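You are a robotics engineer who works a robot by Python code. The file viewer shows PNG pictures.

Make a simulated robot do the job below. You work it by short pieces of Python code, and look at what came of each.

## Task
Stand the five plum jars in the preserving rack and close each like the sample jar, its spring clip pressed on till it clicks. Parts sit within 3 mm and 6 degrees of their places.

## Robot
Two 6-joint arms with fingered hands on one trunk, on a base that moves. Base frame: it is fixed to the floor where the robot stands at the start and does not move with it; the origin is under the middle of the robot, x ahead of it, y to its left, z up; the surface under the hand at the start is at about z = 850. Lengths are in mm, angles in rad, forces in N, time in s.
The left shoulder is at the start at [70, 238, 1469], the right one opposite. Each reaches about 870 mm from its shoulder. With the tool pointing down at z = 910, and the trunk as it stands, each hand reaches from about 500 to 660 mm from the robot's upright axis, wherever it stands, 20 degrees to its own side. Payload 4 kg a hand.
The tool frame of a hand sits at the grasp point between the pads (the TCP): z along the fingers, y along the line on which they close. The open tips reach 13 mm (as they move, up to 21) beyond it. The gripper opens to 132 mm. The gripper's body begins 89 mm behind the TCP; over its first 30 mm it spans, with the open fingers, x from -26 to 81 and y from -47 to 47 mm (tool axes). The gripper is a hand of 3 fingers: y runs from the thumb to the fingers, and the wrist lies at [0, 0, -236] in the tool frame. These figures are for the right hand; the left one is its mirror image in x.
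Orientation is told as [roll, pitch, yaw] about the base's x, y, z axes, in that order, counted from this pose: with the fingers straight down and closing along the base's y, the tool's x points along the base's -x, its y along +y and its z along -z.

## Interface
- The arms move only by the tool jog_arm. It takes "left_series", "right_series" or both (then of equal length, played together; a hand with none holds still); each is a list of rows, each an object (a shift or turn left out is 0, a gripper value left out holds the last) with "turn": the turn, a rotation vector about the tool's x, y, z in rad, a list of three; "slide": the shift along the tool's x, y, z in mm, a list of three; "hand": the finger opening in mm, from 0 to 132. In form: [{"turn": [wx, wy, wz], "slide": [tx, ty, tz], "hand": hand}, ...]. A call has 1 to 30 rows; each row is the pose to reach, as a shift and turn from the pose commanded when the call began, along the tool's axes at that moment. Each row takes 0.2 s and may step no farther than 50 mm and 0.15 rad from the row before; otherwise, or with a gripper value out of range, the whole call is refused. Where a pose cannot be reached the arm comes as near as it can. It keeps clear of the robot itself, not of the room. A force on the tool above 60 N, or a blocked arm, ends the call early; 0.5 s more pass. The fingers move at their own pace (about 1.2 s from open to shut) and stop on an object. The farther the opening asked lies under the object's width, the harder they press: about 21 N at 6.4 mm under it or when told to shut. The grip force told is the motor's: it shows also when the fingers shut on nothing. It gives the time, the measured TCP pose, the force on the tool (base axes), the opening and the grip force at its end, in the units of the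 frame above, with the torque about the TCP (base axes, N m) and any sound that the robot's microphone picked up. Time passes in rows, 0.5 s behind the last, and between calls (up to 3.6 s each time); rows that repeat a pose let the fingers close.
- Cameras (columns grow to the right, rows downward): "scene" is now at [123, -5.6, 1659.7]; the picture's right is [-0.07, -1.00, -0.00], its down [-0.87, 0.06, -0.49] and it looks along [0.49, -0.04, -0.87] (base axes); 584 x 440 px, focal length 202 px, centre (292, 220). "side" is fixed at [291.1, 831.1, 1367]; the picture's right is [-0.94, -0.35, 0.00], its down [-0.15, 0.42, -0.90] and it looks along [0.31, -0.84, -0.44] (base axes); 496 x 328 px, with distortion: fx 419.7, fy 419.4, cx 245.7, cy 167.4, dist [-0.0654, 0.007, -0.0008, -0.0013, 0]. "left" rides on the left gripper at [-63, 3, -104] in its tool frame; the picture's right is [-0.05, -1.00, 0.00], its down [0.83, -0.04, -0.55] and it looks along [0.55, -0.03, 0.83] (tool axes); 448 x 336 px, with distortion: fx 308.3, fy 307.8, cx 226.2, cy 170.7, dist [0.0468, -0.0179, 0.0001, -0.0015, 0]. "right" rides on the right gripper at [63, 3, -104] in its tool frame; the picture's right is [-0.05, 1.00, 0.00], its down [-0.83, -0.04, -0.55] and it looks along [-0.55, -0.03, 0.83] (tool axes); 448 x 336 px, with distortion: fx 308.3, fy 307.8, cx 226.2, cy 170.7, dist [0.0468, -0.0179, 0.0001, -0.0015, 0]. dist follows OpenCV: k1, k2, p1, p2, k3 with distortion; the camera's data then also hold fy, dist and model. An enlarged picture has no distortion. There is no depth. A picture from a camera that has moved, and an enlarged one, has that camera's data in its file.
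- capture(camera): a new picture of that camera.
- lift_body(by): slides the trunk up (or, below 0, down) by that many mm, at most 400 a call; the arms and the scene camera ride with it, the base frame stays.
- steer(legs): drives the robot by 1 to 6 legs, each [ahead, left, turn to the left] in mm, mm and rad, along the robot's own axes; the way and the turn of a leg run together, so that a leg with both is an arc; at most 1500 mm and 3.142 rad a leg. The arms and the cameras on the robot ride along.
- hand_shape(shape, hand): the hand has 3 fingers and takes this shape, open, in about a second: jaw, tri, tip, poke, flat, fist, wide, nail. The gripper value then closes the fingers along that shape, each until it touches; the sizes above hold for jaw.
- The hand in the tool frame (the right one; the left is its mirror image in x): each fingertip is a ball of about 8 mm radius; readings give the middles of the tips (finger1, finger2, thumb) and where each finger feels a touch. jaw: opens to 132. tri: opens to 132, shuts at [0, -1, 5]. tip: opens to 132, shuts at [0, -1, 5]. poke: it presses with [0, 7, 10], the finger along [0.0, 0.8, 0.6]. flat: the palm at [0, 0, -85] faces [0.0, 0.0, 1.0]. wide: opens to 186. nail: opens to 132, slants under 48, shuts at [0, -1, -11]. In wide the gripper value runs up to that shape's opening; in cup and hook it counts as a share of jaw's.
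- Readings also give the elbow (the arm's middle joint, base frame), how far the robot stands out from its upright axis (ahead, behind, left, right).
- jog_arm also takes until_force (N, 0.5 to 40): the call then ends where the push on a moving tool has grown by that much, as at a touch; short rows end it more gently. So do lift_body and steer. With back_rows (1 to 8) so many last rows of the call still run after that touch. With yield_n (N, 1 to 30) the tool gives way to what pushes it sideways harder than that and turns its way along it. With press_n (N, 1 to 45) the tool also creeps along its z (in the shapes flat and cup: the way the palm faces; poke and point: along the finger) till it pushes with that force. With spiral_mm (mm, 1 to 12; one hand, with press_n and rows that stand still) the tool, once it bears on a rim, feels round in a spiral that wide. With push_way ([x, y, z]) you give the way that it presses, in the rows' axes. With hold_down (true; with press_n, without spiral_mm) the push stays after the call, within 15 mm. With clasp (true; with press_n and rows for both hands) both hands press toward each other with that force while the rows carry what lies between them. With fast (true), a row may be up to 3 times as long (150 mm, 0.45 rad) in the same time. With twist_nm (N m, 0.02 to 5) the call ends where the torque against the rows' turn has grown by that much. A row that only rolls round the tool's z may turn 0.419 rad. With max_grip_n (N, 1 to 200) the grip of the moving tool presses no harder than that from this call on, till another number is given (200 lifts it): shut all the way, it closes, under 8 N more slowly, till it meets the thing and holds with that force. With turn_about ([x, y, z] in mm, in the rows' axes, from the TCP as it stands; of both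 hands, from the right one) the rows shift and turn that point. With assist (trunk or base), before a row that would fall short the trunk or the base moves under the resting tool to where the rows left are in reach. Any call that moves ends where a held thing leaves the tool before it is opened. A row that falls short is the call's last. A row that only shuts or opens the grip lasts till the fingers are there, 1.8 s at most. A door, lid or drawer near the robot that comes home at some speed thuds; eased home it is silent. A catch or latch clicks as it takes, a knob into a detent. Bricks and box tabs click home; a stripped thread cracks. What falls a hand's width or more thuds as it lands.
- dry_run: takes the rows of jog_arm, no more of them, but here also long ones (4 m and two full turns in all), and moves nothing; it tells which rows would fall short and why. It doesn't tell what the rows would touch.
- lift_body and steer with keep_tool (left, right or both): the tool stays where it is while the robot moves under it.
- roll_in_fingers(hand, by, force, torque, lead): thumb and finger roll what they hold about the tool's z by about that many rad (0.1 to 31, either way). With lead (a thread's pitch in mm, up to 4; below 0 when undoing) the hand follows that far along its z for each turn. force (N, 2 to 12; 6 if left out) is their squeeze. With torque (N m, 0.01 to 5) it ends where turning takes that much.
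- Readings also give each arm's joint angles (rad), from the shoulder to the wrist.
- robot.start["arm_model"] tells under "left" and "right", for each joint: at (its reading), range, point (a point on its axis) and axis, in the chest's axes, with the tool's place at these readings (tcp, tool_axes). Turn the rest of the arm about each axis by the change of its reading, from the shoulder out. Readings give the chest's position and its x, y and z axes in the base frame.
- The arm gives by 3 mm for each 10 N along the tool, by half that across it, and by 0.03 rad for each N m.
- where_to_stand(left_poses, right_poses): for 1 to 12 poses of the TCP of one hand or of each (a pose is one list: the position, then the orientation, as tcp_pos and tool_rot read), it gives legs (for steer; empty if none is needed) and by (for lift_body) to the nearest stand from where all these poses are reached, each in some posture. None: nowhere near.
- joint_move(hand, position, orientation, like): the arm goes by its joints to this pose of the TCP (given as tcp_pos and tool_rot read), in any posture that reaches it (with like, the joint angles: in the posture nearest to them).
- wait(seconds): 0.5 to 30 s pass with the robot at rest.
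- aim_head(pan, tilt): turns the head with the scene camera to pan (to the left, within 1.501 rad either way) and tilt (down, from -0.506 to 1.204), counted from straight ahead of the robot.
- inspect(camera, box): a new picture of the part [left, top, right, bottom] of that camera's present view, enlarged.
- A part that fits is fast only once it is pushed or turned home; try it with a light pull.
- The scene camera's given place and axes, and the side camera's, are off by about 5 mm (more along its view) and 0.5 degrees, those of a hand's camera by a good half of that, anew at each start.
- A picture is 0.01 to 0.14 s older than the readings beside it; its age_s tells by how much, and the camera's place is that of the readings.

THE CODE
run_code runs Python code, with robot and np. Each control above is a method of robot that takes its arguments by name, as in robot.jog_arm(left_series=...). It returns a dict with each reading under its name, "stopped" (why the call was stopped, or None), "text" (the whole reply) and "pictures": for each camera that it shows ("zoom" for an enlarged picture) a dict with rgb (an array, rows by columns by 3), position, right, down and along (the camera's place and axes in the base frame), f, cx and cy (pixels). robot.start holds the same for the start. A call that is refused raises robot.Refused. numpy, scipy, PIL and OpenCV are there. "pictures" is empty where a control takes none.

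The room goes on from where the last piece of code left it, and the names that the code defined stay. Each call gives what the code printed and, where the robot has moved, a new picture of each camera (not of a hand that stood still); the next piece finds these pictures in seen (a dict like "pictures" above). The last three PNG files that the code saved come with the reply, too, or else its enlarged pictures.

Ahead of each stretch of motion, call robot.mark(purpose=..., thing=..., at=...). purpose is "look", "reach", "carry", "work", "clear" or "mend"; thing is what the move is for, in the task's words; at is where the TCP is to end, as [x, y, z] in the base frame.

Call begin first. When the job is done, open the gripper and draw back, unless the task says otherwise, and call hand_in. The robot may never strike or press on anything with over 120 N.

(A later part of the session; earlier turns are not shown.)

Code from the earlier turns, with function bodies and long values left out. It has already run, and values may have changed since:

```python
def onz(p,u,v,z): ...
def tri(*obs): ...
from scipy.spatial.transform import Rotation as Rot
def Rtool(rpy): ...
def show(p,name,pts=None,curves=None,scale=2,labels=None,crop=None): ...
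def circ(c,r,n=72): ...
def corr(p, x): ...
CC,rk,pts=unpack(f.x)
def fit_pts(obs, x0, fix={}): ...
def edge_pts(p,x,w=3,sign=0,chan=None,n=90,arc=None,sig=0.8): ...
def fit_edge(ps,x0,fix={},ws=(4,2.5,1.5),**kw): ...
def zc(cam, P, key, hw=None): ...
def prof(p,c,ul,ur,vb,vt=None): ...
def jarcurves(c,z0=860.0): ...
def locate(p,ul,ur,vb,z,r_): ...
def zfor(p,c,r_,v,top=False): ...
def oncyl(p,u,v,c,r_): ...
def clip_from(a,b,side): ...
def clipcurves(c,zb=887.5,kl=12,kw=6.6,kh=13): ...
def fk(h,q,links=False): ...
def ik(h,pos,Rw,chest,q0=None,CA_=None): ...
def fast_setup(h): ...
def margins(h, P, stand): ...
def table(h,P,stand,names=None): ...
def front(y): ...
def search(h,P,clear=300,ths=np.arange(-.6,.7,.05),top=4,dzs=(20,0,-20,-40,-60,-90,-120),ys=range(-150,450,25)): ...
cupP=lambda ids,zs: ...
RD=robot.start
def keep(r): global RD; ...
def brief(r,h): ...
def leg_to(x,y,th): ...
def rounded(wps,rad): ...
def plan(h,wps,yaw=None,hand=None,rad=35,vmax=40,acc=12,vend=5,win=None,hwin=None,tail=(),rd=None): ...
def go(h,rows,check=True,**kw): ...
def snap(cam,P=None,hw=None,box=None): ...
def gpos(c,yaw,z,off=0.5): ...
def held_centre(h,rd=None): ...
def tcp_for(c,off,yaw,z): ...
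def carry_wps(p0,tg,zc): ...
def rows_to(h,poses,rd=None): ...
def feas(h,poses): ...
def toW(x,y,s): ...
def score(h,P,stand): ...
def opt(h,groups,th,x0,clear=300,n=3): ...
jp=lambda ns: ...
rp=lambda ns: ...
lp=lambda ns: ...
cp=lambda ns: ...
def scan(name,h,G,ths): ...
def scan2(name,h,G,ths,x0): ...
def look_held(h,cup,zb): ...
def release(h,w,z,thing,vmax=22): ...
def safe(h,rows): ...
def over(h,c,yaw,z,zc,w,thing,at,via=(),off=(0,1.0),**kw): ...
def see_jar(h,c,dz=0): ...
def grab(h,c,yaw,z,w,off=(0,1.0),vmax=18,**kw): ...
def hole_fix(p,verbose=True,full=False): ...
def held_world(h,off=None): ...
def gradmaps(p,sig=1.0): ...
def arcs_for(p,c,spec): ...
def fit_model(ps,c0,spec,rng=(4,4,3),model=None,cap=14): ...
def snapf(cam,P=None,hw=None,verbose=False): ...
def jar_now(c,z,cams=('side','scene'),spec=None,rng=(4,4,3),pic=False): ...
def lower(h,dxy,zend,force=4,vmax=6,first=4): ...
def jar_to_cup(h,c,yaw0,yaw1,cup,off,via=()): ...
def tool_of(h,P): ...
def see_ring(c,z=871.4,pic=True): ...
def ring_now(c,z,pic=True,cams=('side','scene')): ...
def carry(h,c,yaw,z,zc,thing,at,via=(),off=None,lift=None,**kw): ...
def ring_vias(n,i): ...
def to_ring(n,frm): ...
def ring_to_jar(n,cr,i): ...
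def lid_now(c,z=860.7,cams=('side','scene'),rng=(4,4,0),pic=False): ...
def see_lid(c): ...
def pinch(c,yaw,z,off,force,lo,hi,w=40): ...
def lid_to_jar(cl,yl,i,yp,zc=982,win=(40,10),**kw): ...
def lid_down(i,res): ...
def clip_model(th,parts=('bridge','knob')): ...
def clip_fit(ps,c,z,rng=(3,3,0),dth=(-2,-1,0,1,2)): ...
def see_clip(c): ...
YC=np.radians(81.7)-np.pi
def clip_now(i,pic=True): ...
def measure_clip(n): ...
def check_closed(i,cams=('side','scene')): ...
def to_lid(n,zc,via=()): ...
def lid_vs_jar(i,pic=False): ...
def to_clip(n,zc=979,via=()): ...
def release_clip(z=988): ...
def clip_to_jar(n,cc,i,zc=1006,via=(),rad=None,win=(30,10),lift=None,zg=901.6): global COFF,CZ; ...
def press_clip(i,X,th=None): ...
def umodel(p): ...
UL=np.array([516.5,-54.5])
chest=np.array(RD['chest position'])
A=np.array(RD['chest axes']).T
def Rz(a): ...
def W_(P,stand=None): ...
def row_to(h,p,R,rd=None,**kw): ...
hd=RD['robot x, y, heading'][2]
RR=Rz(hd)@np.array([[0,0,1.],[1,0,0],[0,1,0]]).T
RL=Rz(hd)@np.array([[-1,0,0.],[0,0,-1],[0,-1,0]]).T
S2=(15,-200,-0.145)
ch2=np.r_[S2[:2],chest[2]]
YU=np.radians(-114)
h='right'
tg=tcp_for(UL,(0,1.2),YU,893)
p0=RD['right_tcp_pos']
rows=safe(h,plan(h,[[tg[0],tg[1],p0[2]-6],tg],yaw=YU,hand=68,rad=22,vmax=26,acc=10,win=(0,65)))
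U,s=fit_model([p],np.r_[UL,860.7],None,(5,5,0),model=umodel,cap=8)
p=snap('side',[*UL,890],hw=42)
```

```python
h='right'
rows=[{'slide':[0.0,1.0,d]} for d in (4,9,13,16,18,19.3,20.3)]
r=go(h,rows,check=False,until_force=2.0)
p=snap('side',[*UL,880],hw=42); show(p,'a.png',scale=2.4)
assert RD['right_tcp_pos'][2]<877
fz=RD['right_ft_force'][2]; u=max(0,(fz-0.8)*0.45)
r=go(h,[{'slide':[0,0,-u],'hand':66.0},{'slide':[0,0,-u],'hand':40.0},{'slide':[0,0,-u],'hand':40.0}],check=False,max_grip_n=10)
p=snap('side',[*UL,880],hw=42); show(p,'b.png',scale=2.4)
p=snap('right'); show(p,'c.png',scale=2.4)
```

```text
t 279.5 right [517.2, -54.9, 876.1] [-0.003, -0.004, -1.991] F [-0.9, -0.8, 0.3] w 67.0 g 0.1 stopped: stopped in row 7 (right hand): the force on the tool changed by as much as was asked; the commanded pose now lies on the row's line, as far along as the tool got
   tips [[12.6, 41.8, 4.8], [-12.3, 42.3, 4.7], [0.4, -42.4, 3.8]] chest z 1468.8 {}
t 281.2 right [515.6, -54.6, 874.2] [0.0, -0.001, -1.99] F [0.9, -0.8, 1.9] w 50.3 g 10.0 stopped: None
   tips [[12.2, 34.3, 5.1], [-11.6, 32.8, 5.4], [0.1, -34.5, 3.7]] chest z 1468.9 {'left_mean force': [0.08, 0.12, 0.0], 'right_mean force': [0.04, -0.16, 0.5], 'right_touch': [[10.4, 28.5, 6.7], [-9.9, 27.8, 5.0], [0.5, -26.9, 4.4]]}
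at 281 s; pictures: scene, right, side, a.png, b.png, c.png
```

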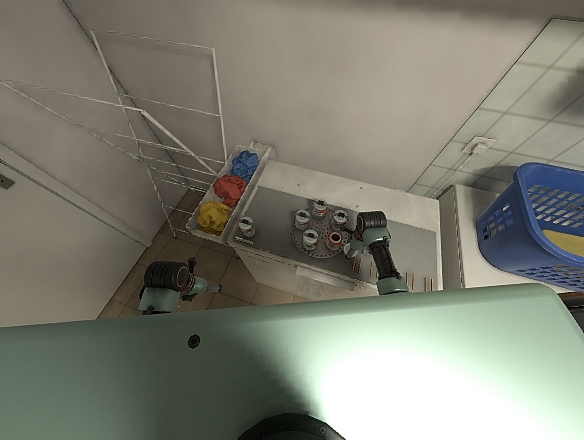

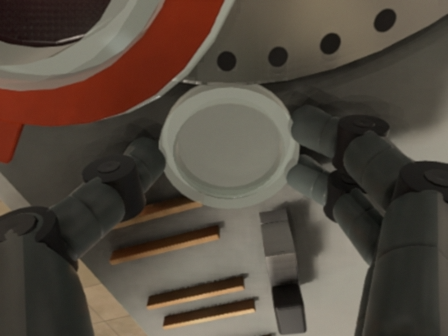

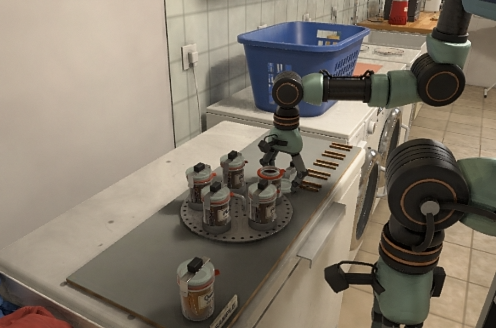

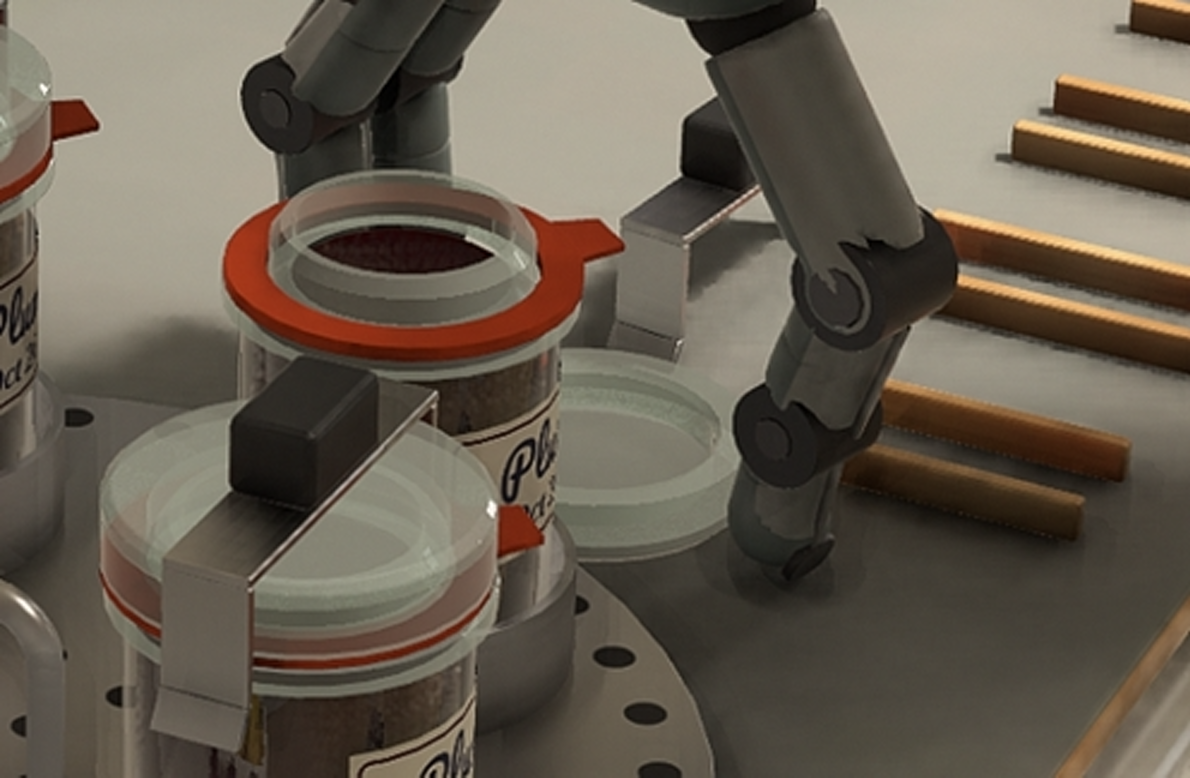

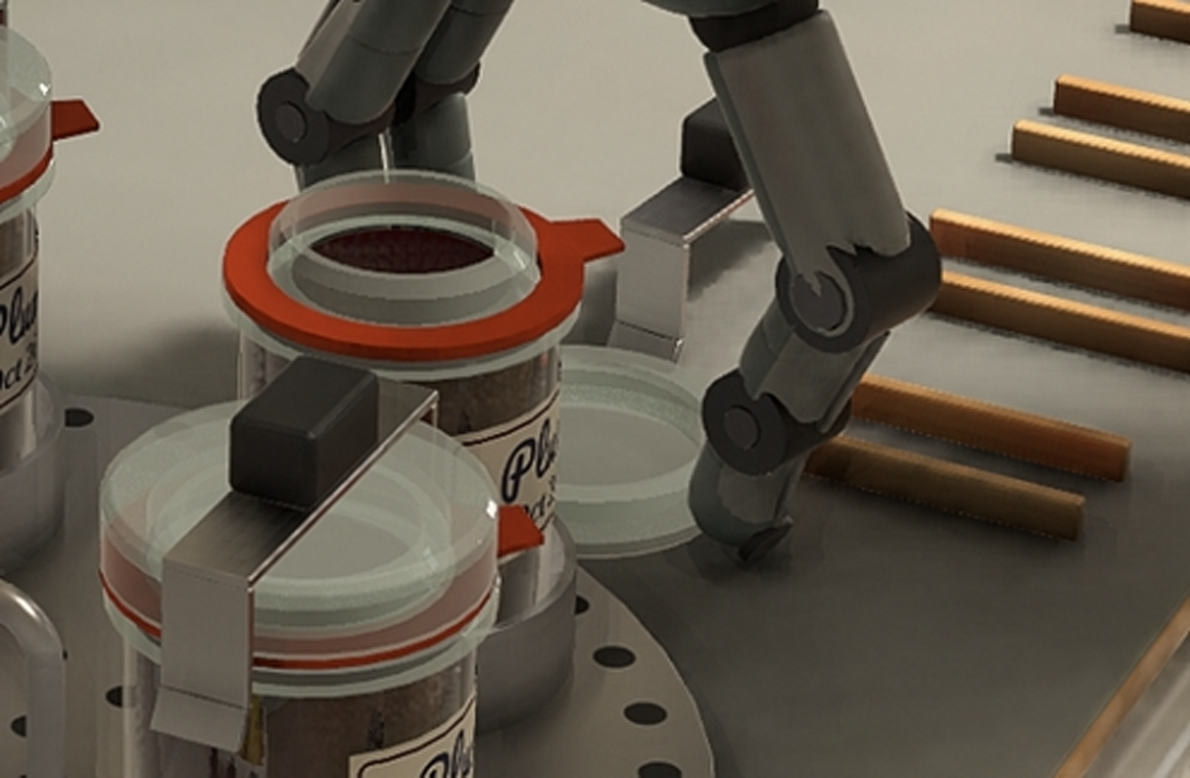

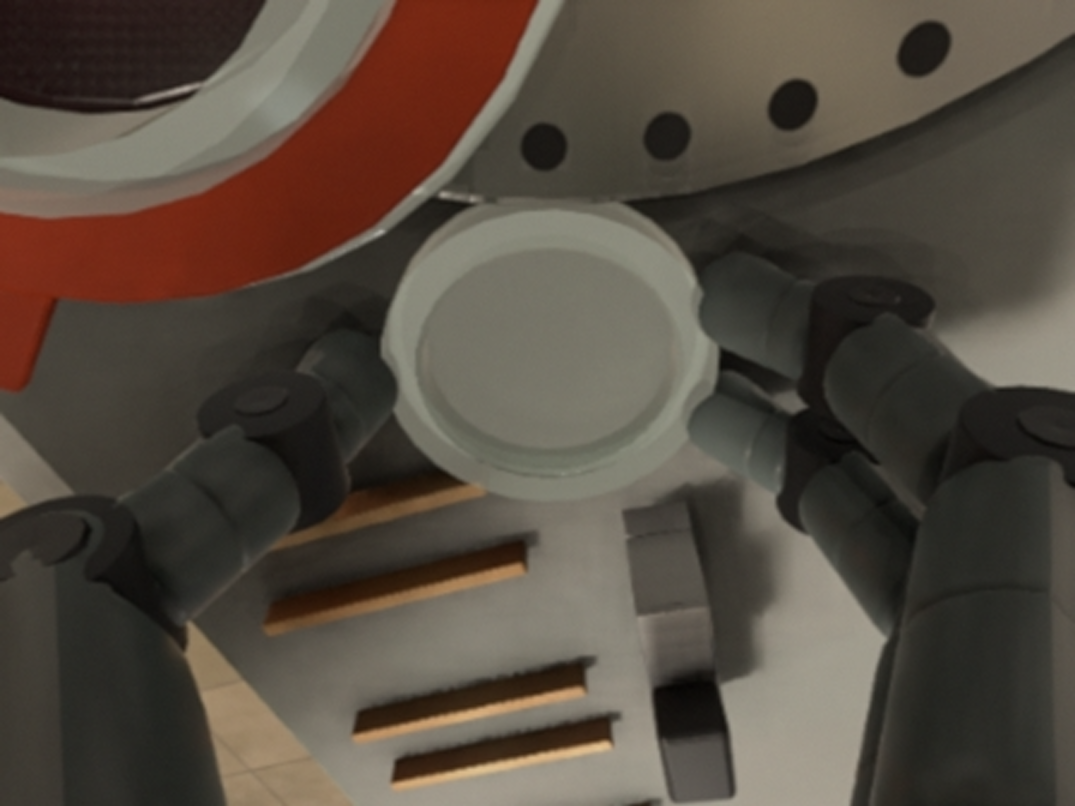

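```python
def plan6(h,wps,R1,hand=None,rad=35,vmax=40,acc=12,vend=5,win=None,hwin=None,n=None,rd=None,wmax=0.135):
    rd=rd or RD
    p0=np.array(rd[h+'_tcp_pos'],float); R0=Rtool(rd[h+'_tool_rot']); w0=rd[h+'_gripper_width']
    if R1 is None: R1=R0
    P,s,ms=rounded([p0]+list(wps),rad); L=s[-1]
    rv=Rot.from_matrix(R0.T@R1).as_rotvec(); ang=np.linalg.norm(rv)
    a0,a1=(0,L) if win is None else (win[0],L-win[1]); b0,b1=(a0,a1) if hwin is None else (hwin[0],L-hwin[1])
    def sm(x,a,b):
        t=np.clip((x-a)/max(b-a,1e-6),0,1); return 0.5*t+0.5*t*t*(3-2*t)
    g=np.linspace(0,L,400); ds=g[1]
    lim=np.minimum(vmax,wmax/np.maximum(np.gradient(sm(g,a0,a1),ds)*ang,1e-9))
    lim=np.minimum(lim,np.sqrt(2*acc*g+(acc/2)**2)); lim=np.minimum(lim,np.sqrt(2*acc*.6*(L-g)+(vend/2)**2))
    for i in range(1,len(g)): lim[i]=min(lim[i],np.sqrt(lim[i-1]**2+2*acc*ds))
    for i in range(len(g)-2,-1,-1): lim[i]=min(lim[i],np.sqrt(lim[i+1]**2+2*acc*ds))
    T=np.r_[0,np.cumsum(2*ds/(lim[1:]+lim[:-1]))]; n=max(n or 0,int(np.ceil(T[-1])))
    rows=[]; poses=[]
    for x in np.interp(np.arange(1,n+1)*T[-1]/n,T,g):
        p=np.array([np.interp(x,s,P[:,i]) for i in range(3)]); t=rv*sm(x,a0,a1)
        row={'slide':(R0.T@(p-p0)).round(2).tolist(),'turn':t.round(4).tolist()}
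        if hand is not None and x>=b0: row['hand']=float(np.clip(w0+(hand-w0)*sm(x,b0,b1),0,132).round(1))
        rows.append(row); poses.append((p,R0@Rot.from_rotvec(t).as_matrix()))
    return rows,poses
def hull(h):
    sx=1 if h=='right' else -1
    return np.array([[x,y,z] for x in(-22,22) for y in(-58,58) for z in(13,-60)]+[[sx*x,y,z] for x in(-30,83) for y in(-47,47) for z in(-89,-125)]+[[x,y,z] for x in(-60,60) for y in(-60,60) for z in(-185,-290)],float)
def sweep(h,poses): return np.array([hull(h)@R.T+p for p,R in poses])
hd=RD['robot x, y, heading'][2]
M=W_([510,20,1070]); AX=RR[:,2]
pr=RD['right_tcp_pos']; pl=RD['left_tcp_pos']
def both(nn=None):
    a=plan6('right',[[pr[0],pr[1],1015],M-AX*60-[0,0,4],M],RR,rad=[45,40],vmax=34,acc=8,win=(105,8),n=nn)
    b=plan6('left',[[350,415,1045],M+AX*(13.6+95),M+AX*(13.6+30)],RL,hand=74,rad=[70,55],vmax=34,acc=8,win=(25,45),n=nn)
    return a,b
a,b=both(); nn=max(len(a[0]),len(b[0])); (rr,prr),(rl,prl)=both(nn); print(nn)
print(robot.dry_run(right_series=rr,left_series=rl)['text'])
for (p,R),S_,(p2,R2),S2_ in zip(prr,sweep('right',prr),prl,sweep('left',prl)):
    print(p.round(),round(S_[:,2].min()),'|',p2.round(),round(S2_[:,2].min()))
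for cam,n_ in(('side','a'),('scene','b')):
    p=snap(cam); Sw=sweep('left',prl)
    show(p,n_+'.png',curves=[Sw[:,k] for k in (16,17,18,19,20,21,22,23)]+[np.array([q for q,_ in prl]),np.array([q for q,_ in prr])],scale=2.2)
```

```text
21
every row is in reach
left fingertips at the last pose, as now bent (base frame): [[565.0, 305.0, 1026.0], [541.0, 300.0, 1026.0], [553.0, 304.0, 1115.0]]
right fingertips at the last pose, as now bent (base frame): [[594.0, 279.0, 1083.0], [593.0, 279.0, 1059.0], [529.0, 261.0, 1071.0]]
[516. -55. 882.] 869 | [255. 446. 950.] 937
[516. -55. 898.] 885 | [264. 443. 959.] 946
[516. -55. 921.] 908 | [277. 439. 972.] 957
[516. -55. 952.] 939 | [295. 433. 990.] 969
[516. -53. 985.] 972 | [ 314.  427. 1008.] 981
[ 520.  -36. 1013.] 996 | [ 331.  422. 1021.] 988
[ 526.   -9. 1024.] 1002 | [ 349.  417. 1032.] 993
[ 532.   16. 1029.] 1003 | [ 366.  412. 1040.] 996
[ 537.   39. 1033.] 1005 | [ 384.  407. 1047.] 998
[ 542.   61. 1038.] 1007 | [ 403.  403. 1052.] 999
[ 547.   82. 1042.] 1010 | [ 421.  398. 1055.] 999
[ 552.  103. 1046.] 1013 | [ 441.  393. 1057.] 1000
[ 557.  125. 1050.] 1017 | [ 462.  388. 1060.] 1001
[ 562.  147. 1054.] 1022 | [ 484.  383. 1063.] 1004
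[ 568.  170. 1059.] 1029 | [ 508.  374. 1066.] 1007
[ 571.  196. 1063.] 1036 | [ 526.  360. 1068.] 1010
[ 571.  219. 1066.] 1025 | [ 538.  345. 1069.] 1009
[ 569.  238. 1068.] 1017 | [ 545.  331. 1070.] 1010
[ 565.  252. 1069.] 1011 | [ 548.  319. 1070.] 1010
[ 563.  261. 1070.] 1010 | [ 550.  312. 1070.] 1010
[ 562.  265. 1070.] 1010 | [ 551.  308. 1070.] 1010
at 281 s; pictures: scene, side, a.png, b.png
```

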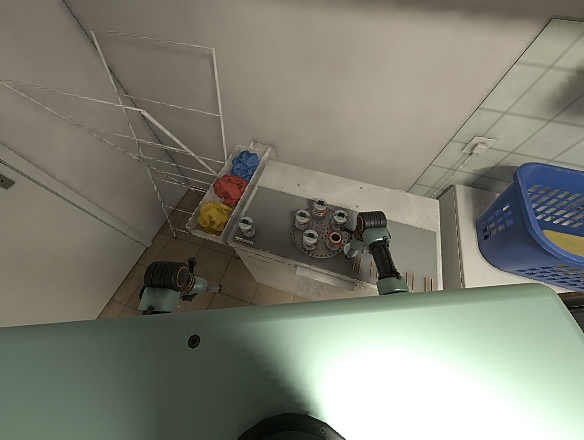

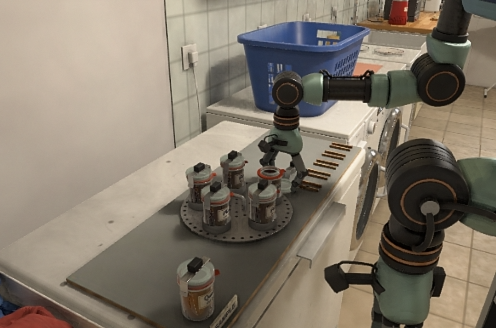

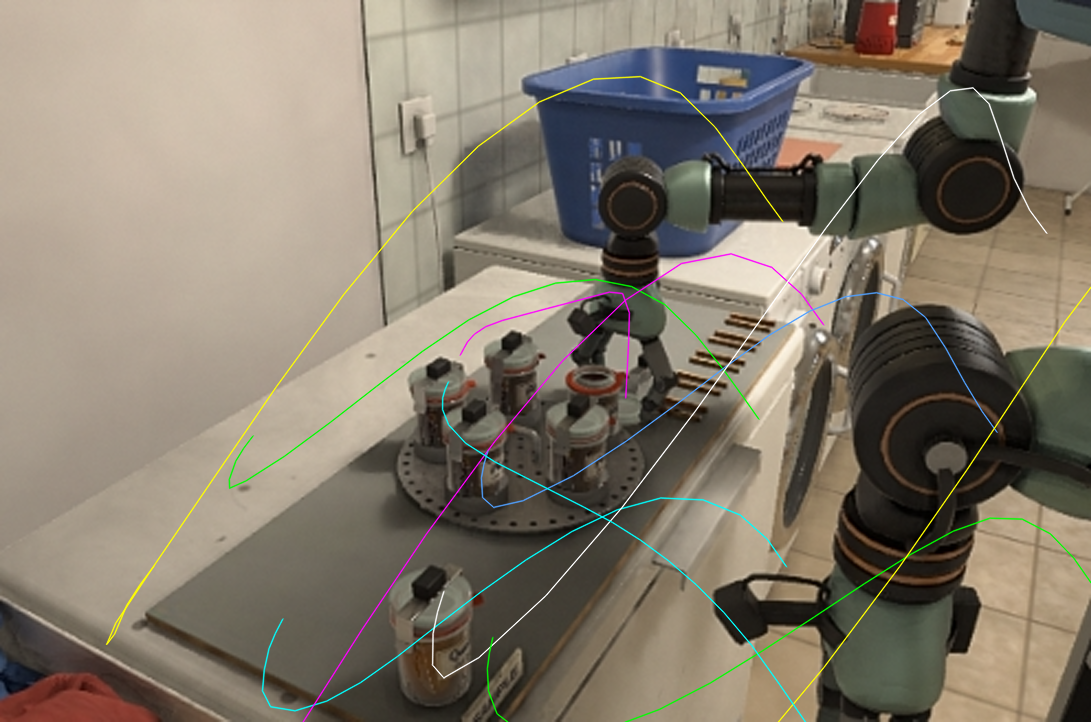

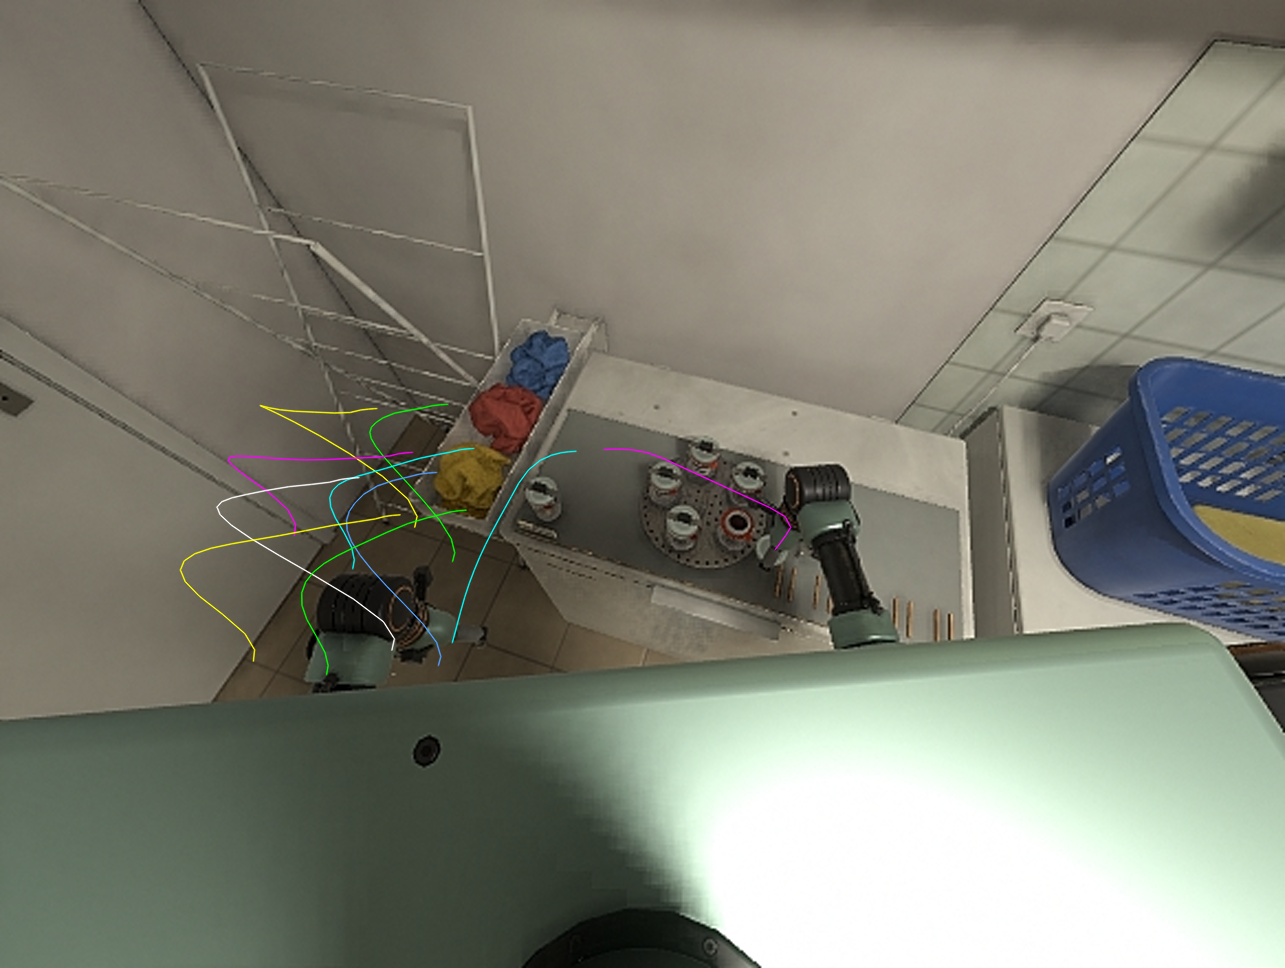

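```python
p0_=corr(robot.start['pictures']['scene'],CC['scene']) if 'CC' in dir() else None
show(p0_,'a.png',scale=2.2)
p=snap('scene'); print('foot',onz(p,385/2.2,520/2.2,0).round(), 'bin corners',onz(p,408/2.2,500/2.2,850).round(),onz(p,490/2.2,535/2.2,850).round())
```

```text
foot [ 756. 1288.    0.] bin corners [513. 676. 850.] [467. 487. 850.]
at 281 s; pictures: a.png
```

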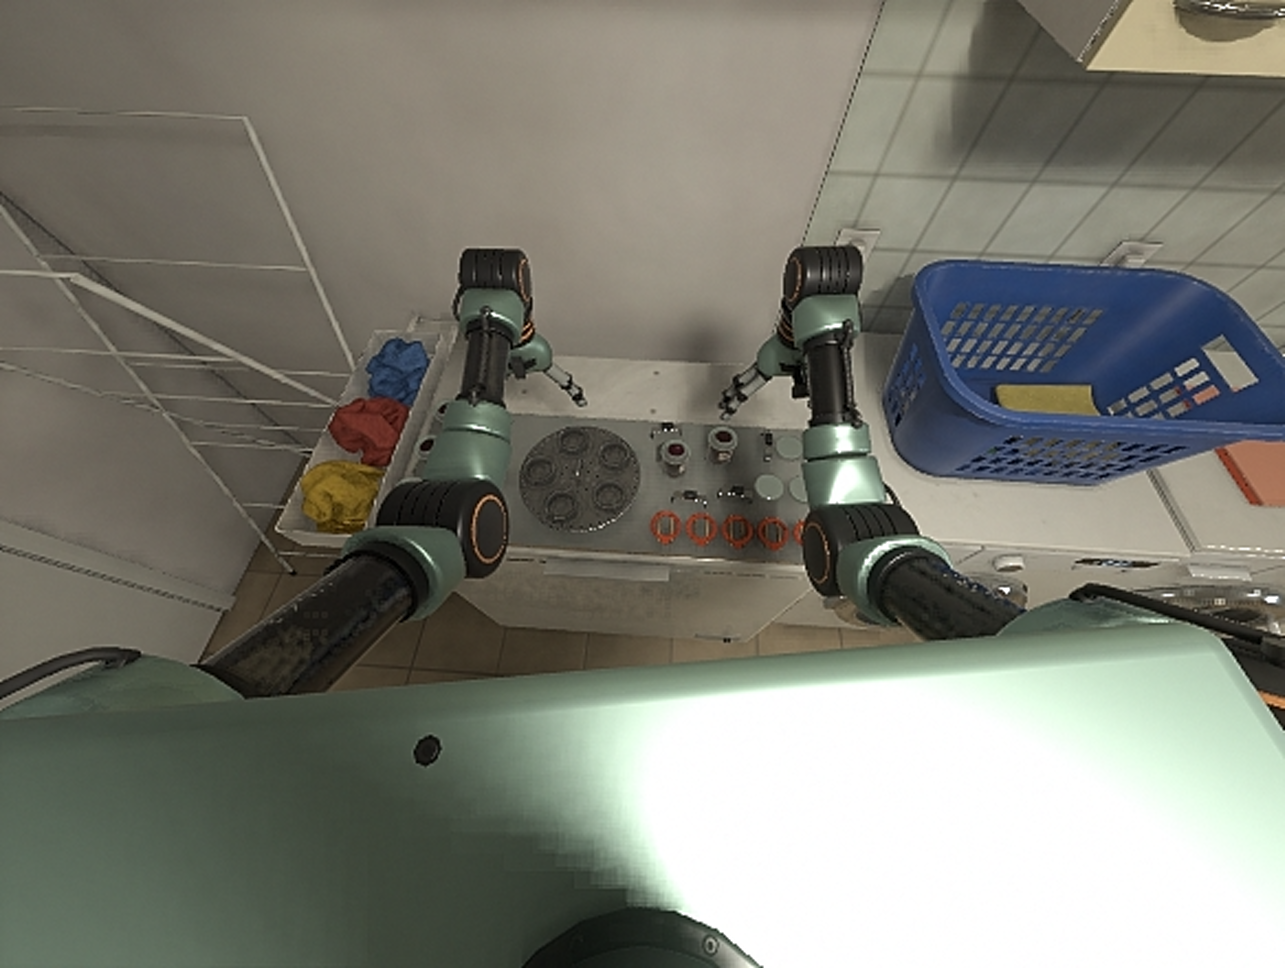

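```python
k=2.2
for a_,b_ in[((246,118),(469,106)),((74,276),(315,243)),((293,573),(385,520)),((305,270),(483,254)),((352,372),(497,357)),((335,402),(475,383)),((272,533),(408,500))]:
    X_,e=tri((p0_,a_[0]/k,a_[1]/k),(p,b_[0]/k,b_[1]/k)); print(X_.round(),np.round(e,1))
Sw=sweep('left',prl).reshape(-1,3); print(Sw.max(0).round(),Sw[Sw[:,1].argmax()].round())
```

```text
[1124.  617. 1279.] [1. 1.]
[ 679.  668. 1292.] [0.9 0.9]
[ 815. 1411. -178.] [2. 2.]
[ 999.  615. 1071.] [1.7 1.7]
[908. 613. 867.] [0.5 0.5]
[853. 661. 828.] [1.3 1.3]
[497. 652. 887.] [1.9 1.9]
[ 610.  687. 1316.] [ 449.  687. 1105.]
at 281 s; pictures: none, as the robot has not moved
```

```python
robot.mark(purpose='mend',thing='lid',at=[float(v) for v in M])
r=keep(robot.jog_arm(right_series=rr,left_series=rl)); brief(r,'right'); brief(r,'left')
p=snap('scene',M+AX*15); show(p,'a.png',scale=2.4)
p=snap('left'); show(p,'b.png',scale=2.4)
p=snap('right'); show(p,'c.png',scale=2.4)
```

```text
t 285.9 right [561.6, 267.7, 1070.2] [-0.604, 1.566, -1.93] F [0.7, 0.2, -0.1] w 50.0 g 10.4 stopped: None
   tips [[12.2, 34.3, 5.1], [-11.6, 32.8, 5.4], [0.1, -34.5, 3.7]] chest z 1468.0 {'right_touch': [[10.4, 27.9, 5.0], [-10.3, 27.9, 4.6], [1.3, -26.7, 4.2]]}
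t 285.9 left [550.9, 308.5, 1069.8] [-1.575, 0.001, 0.246] F [0.7, 0.5, -0.1] w 72.3 g 0.1 stopped: None
   tips [[-11.7, 44.3, 5.6], [11.8, 45.0, 4.4], [0.1, -45.1, 4.2]] chest z 1468.0 {'right_touch': [[10.4, 27.9, 5.0], [-10.3, 27.9, 4.6], [1.3, -26.7, 4.2]]}
at 286 s; pictures: scene, right, left, side, a.png, b.png, c.png
```

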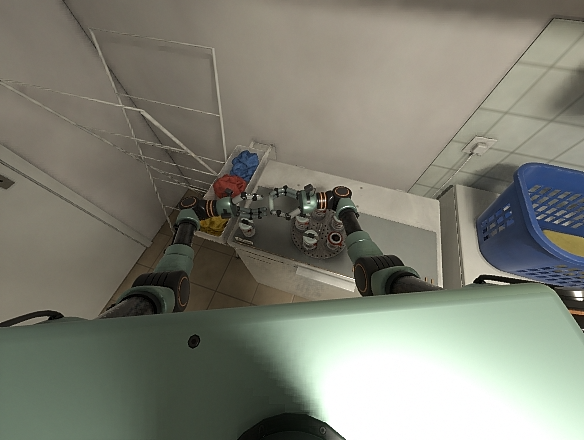

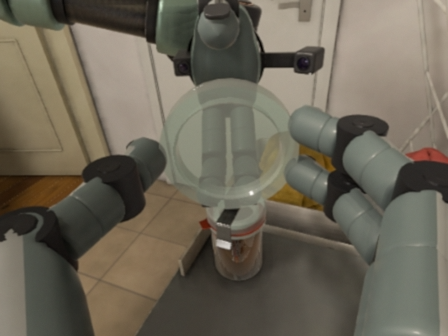

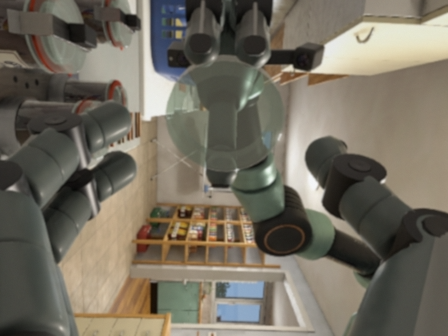

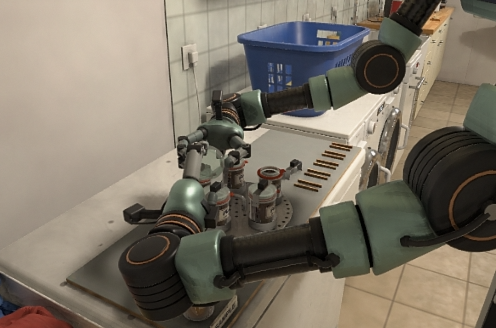

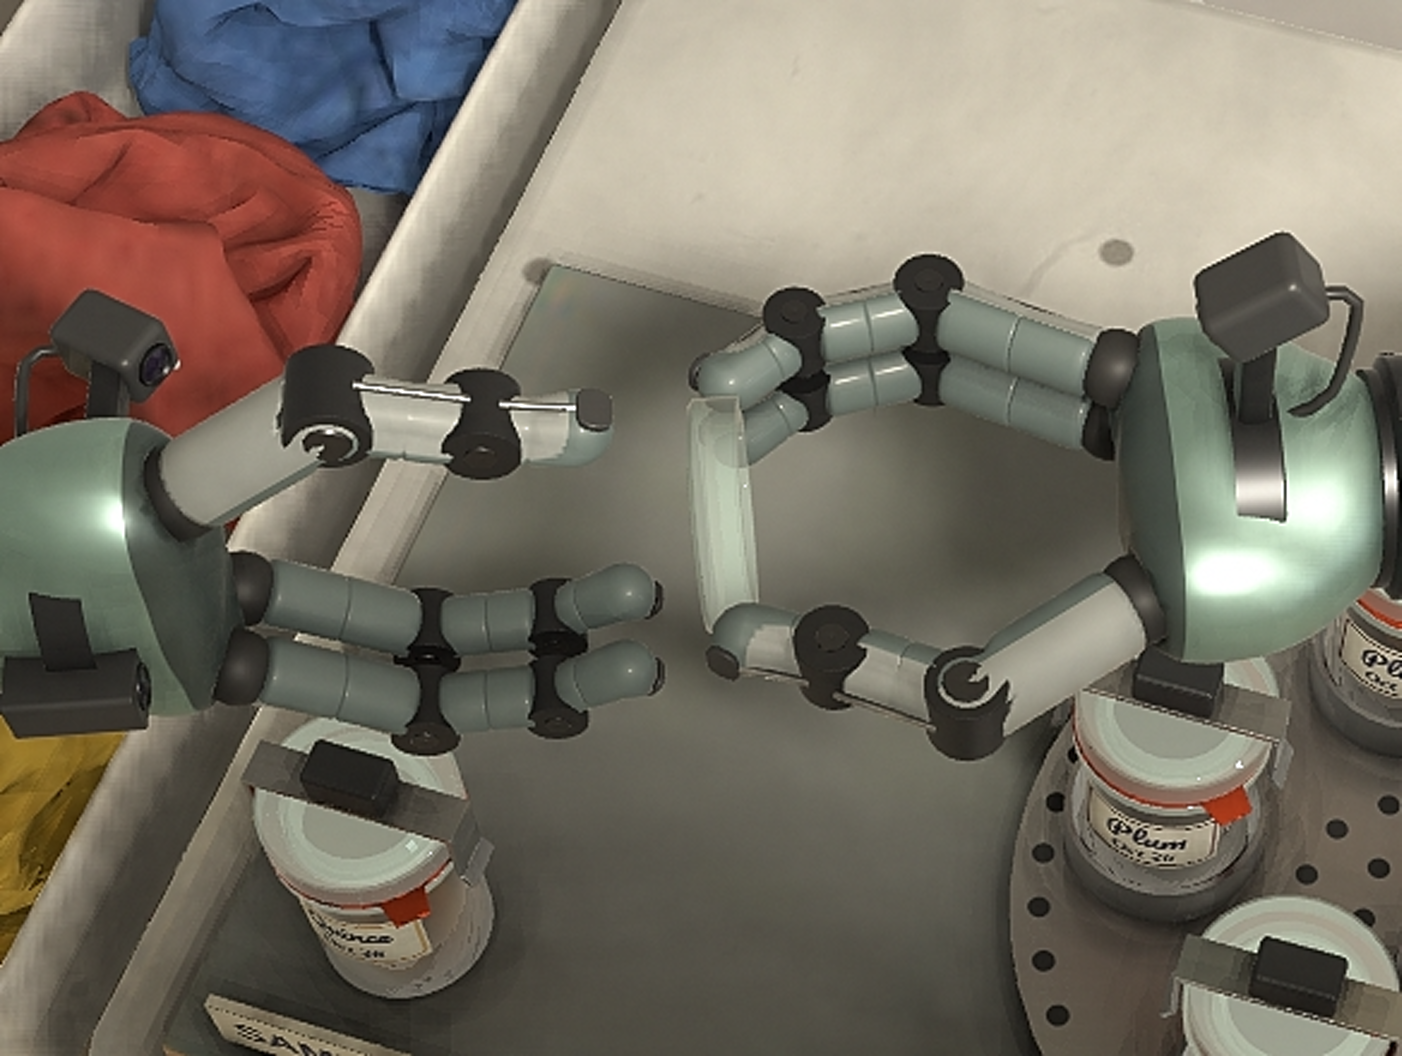

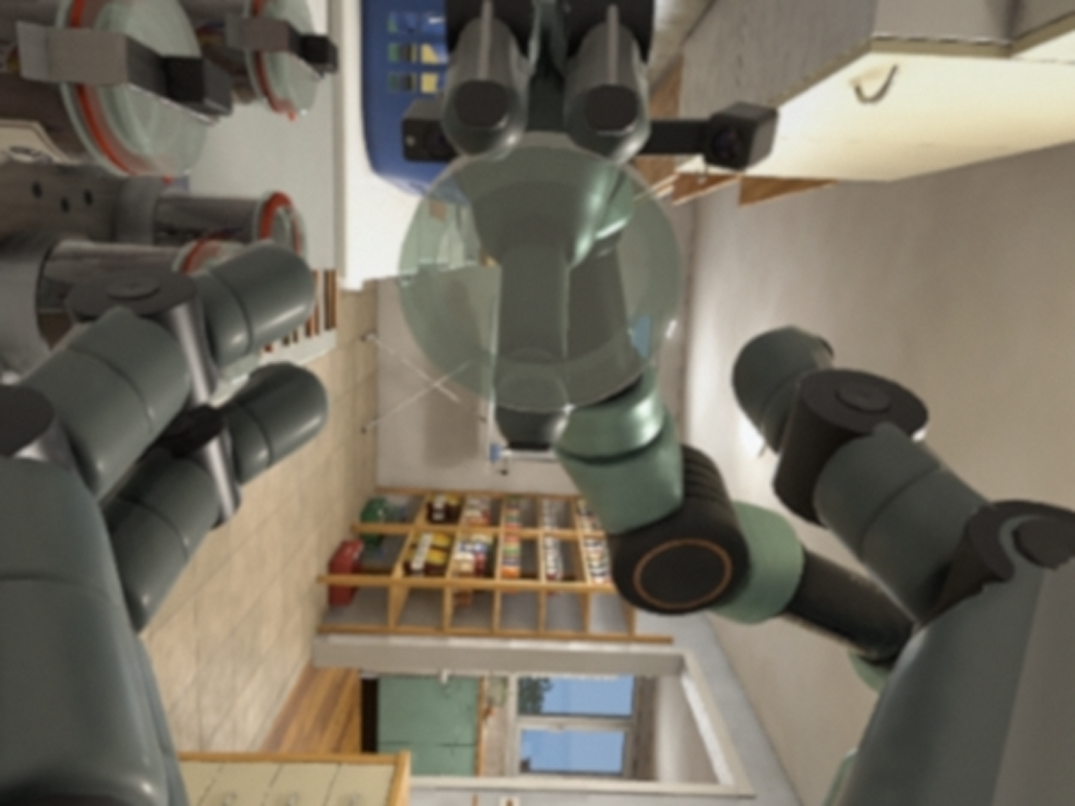

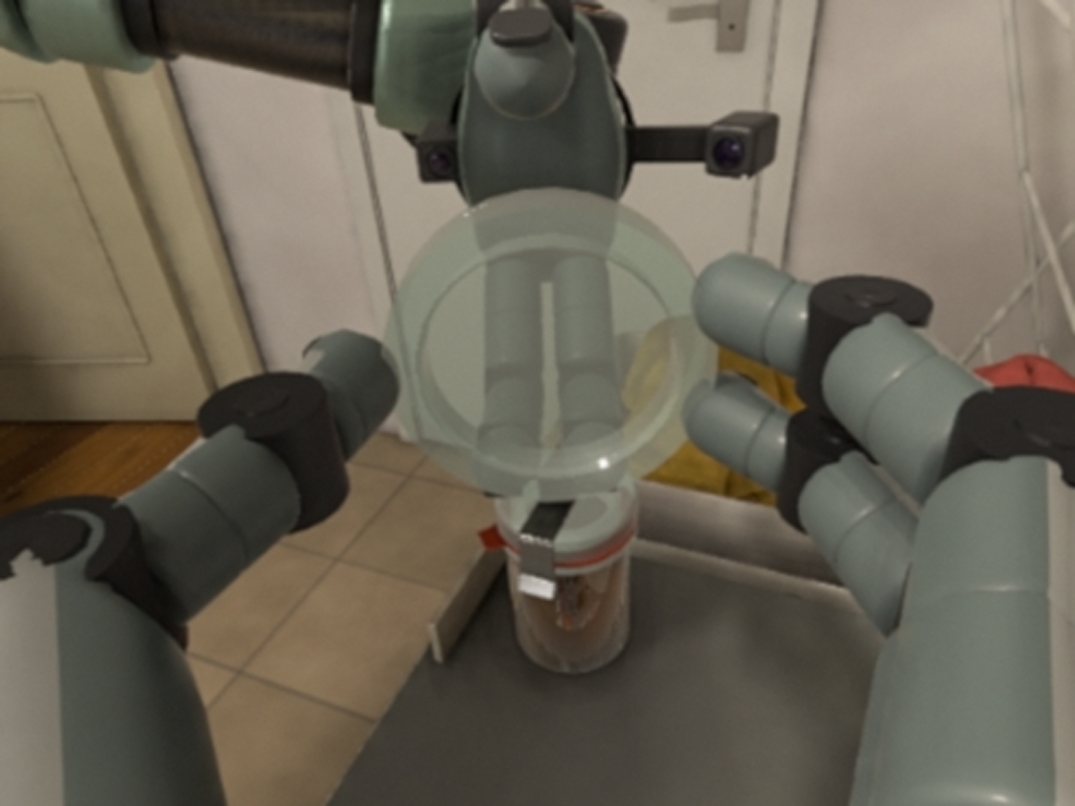

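```python
RLn=Rtool(RD['left_tool_rot']); RRn=Rtool(RD['right_tool_rot']); pl=np.array(RD['left_tcp_pos']); pr=np.array(RD['right_tcp_pos'])
def ringpts(Rm,r_,d,t=np.linspace(0,2*np.pi,73)):
    return (np.stack([r_*np.cos(t),r_*np.sin(t),d+0*t],1)@Rm.T, np.stack([-np.sin(t),np.cos(t),0*t],1)@Rm.T)
def lid_outline(Rm,c):
    # c: centre of the closed face, Rm z: from closed face to the skirt
    def model(p):
        v=Rm.T@(p['position']-c); a0=np.arctan2(v[1],v[0])
        near=a0+np.radians(np.linspace(-85,85,40)); far=near+np.pi
        dn,df=(11.3,1.3) if v[2]<0 else (1.3,11.3)
        A1=ringpts(Rm,29,dn,near); A2=ringpts(Rm,29,df,far)
        return np.vstack([A1[0],A2[0]]),np.vstack([A1[1],A2[1]])
    return model
c_nom=pr+RRn@np.array([0,1.0,13.6]); print('by readings, in left tool',tool_of('left',c_nom).round(1))
pL=snap('left',c_nom,hw=90); pS=snap('scene',c_nom); pR=snap('right',c_nom,hw=90)
cL,s=fit_model([pL],c_nom,None,(4,4,4),model=lid_outline(RLn,c_nom),cap=8); print('left cam',tool_of('left',cL).round(1),s)
cR,s=fit_model([pR],c_nom,None,(4,4,4),model=lid_outline(RLn,c_nom),cap=8); print('right cam: in right tool',tool_of('right',cR).round(1),s)
cur=lambda c:[ringpts(RLn,29,1.3)[0]+c,ringpts(RLn,29,11.3)[0]+c]
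show(pL,'b.png',curves=cur(cL),scale=2.4); show(pR,'c.png',curves=cur(cR),scale=2.4)
def ballc(p,P,r_=8):
    d=P-p['position']; d/=np.linalg.norm(d); u=np.cross(d,[0,0,1.]); u/=np.linalg.norm(u); v=np.cross(d,u); t=np.linspace(0,2*np.pi,40)
    return P+r_*(np.outer(np.cos(t),u)+np.outer(np.sin(t),v))
TL=np.array(RD['left_fingertips'])@RLn.T+pl; TR=np.array(RD['right_fingertips'])@RRn.T+pr
show(pS,'a.png',curves=cur(c_nom)+[ballc(pS,P) for P in np.vstack([TL,TR])],scale=5,crop=(1000,600,1900,1550))
```

```text
by readings, in left tool [-1.5 -0.2 28.6]
left cam [-0.5 -0.8 29.6] 0.7
right cam: in right tool [-0.6  1.2 11.9] 0.62
at 286 s; pictures: b.png, c.png, a.png
```

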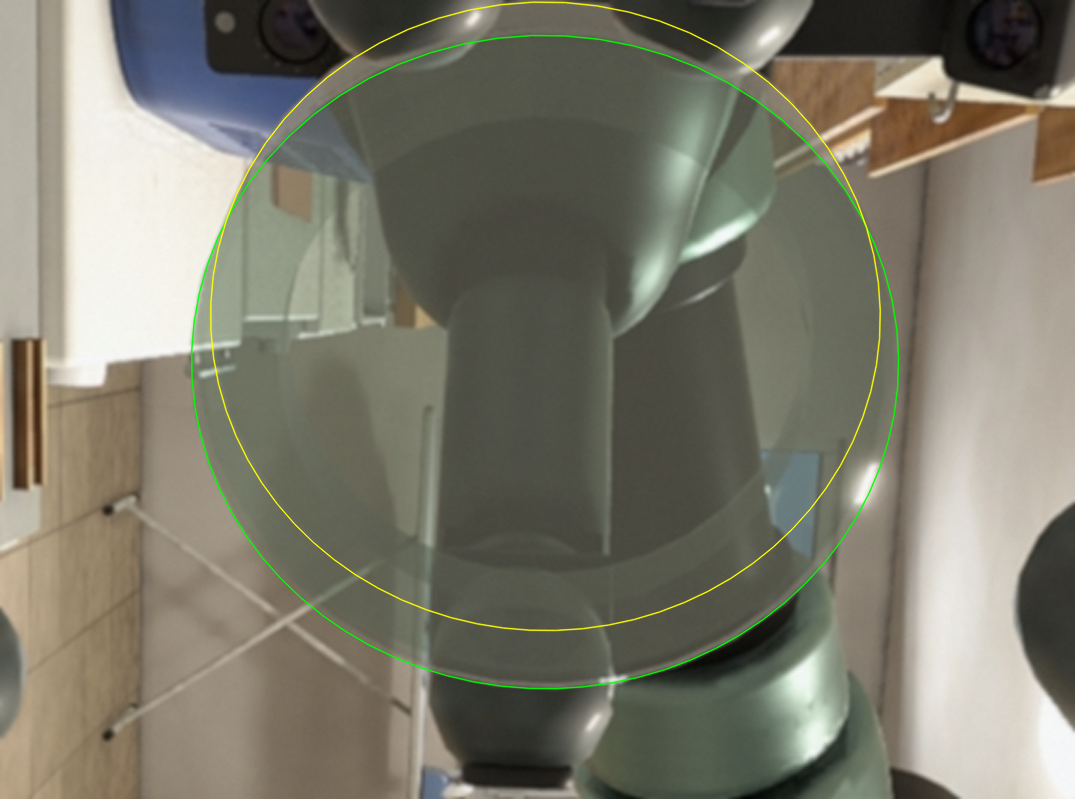

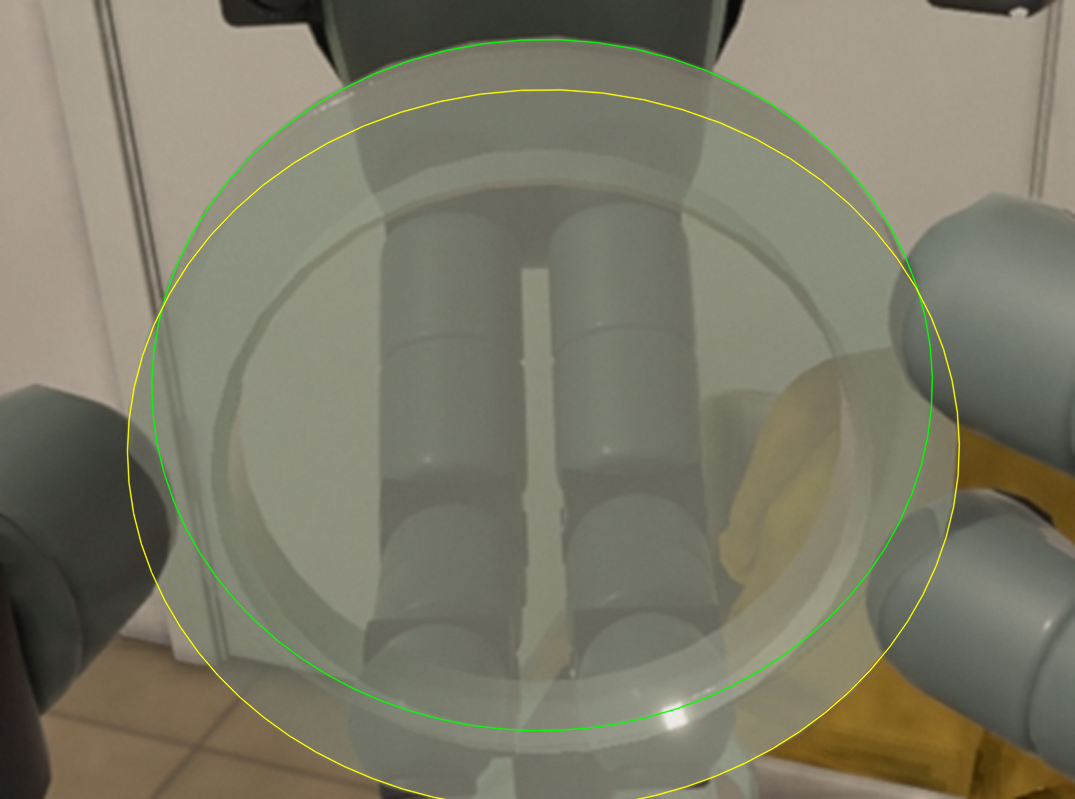

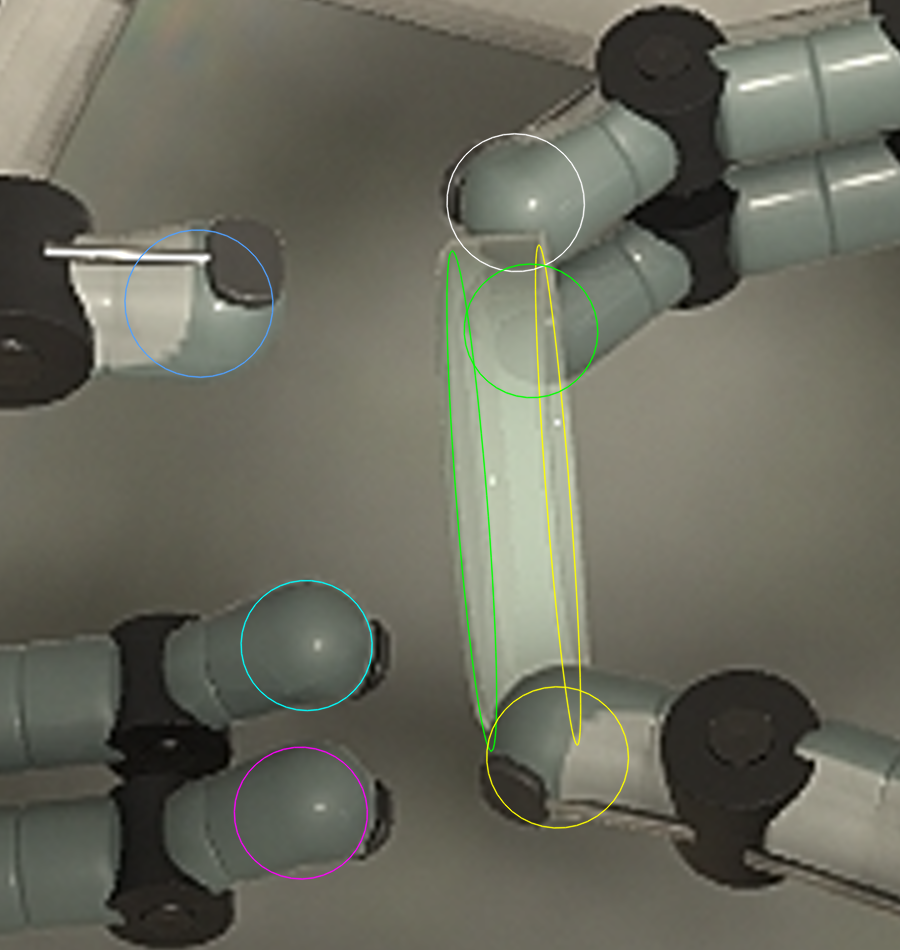

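```python
robot.mark(purpose='mend',thing='lid',at=[float(v) for v in pl+RLn@np.array([-1.3,-1.4,29.0])])
rows=[{'slide':[-1.3*min(1,d/12),-1.4*min(1,d/12),d],'hand':w} for d,w in((5,72.0),(13,70.0),(21,68.0),(26.5,67.0),(29.0,66.0))]
rows+=[{'slide':rows[-1]['slide'],'hand':40.0}]*2
r=go('left',safe('left',rows),check=False,max_grip_n=10); brief(r,'right')
pS=snap('scene',c_nom); show(pS,'a.png',scale=5,crop=(1000,600,1900,1550))
p=snap('left'); show(p,'b.png',scale=2.4)
p=snap('right'); show(p,'c.png',scale=2.4)
```

```text
t 288.5 left [560.5, 281.8, 1071.6] [-1.575, 0.001, 0.246] F [-0.6, -1.1, 1.4] w 51.1 g 9.6 stopped: None
   tips [[-12.5, 32.9, 5.7], [12.7, 32.9, 4.5], [0.1, -35.4, 3.2]] chest z 1468.0 {'left_mean force': [0.15, -0.9, 1.32], 'left_touch': [[-10.4, 26.8, 4.0], [9.1, 29.2, 2.8], [-0.1, -29.1, 4.4]], 'right_mean force': [0.15, 1.12, -1.93], 'right_touch': [[10.1, 28.3, 4.1], [-9.9, 28.0, 4.8], [1.4, -27.3, 3.9]]}
t 288.5 right [561.4, 267.9, 1069.7] [-2.411, 1.567, 2.549] F [0.1, 0.2, -1.6] w 50.0 g 9.8 stopped: None
   tips [[12.2, 34.3, 5.1], [-11.6, 32.8, 5.4], [0.1, -34.5, 3.7]] chest z 1468.0 {'left_mean force': [0.15, -0.9, 1.32], 'left_touch': [[-10.4, 26.8, 4.0], [9.1, 29.2, 2.8], [-0.1, -29.1, 4.4]], 'right_mean force': [0.15, 1.12, -1.93], 'right_touch': [[10.1, 28.3, 4.1], [-9.9, 28.0, 4.8], [1.4, -27.3, 3.9]]}
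at 288 s; pictures: scene, right, left, side, a.png, b.png, c.png
```

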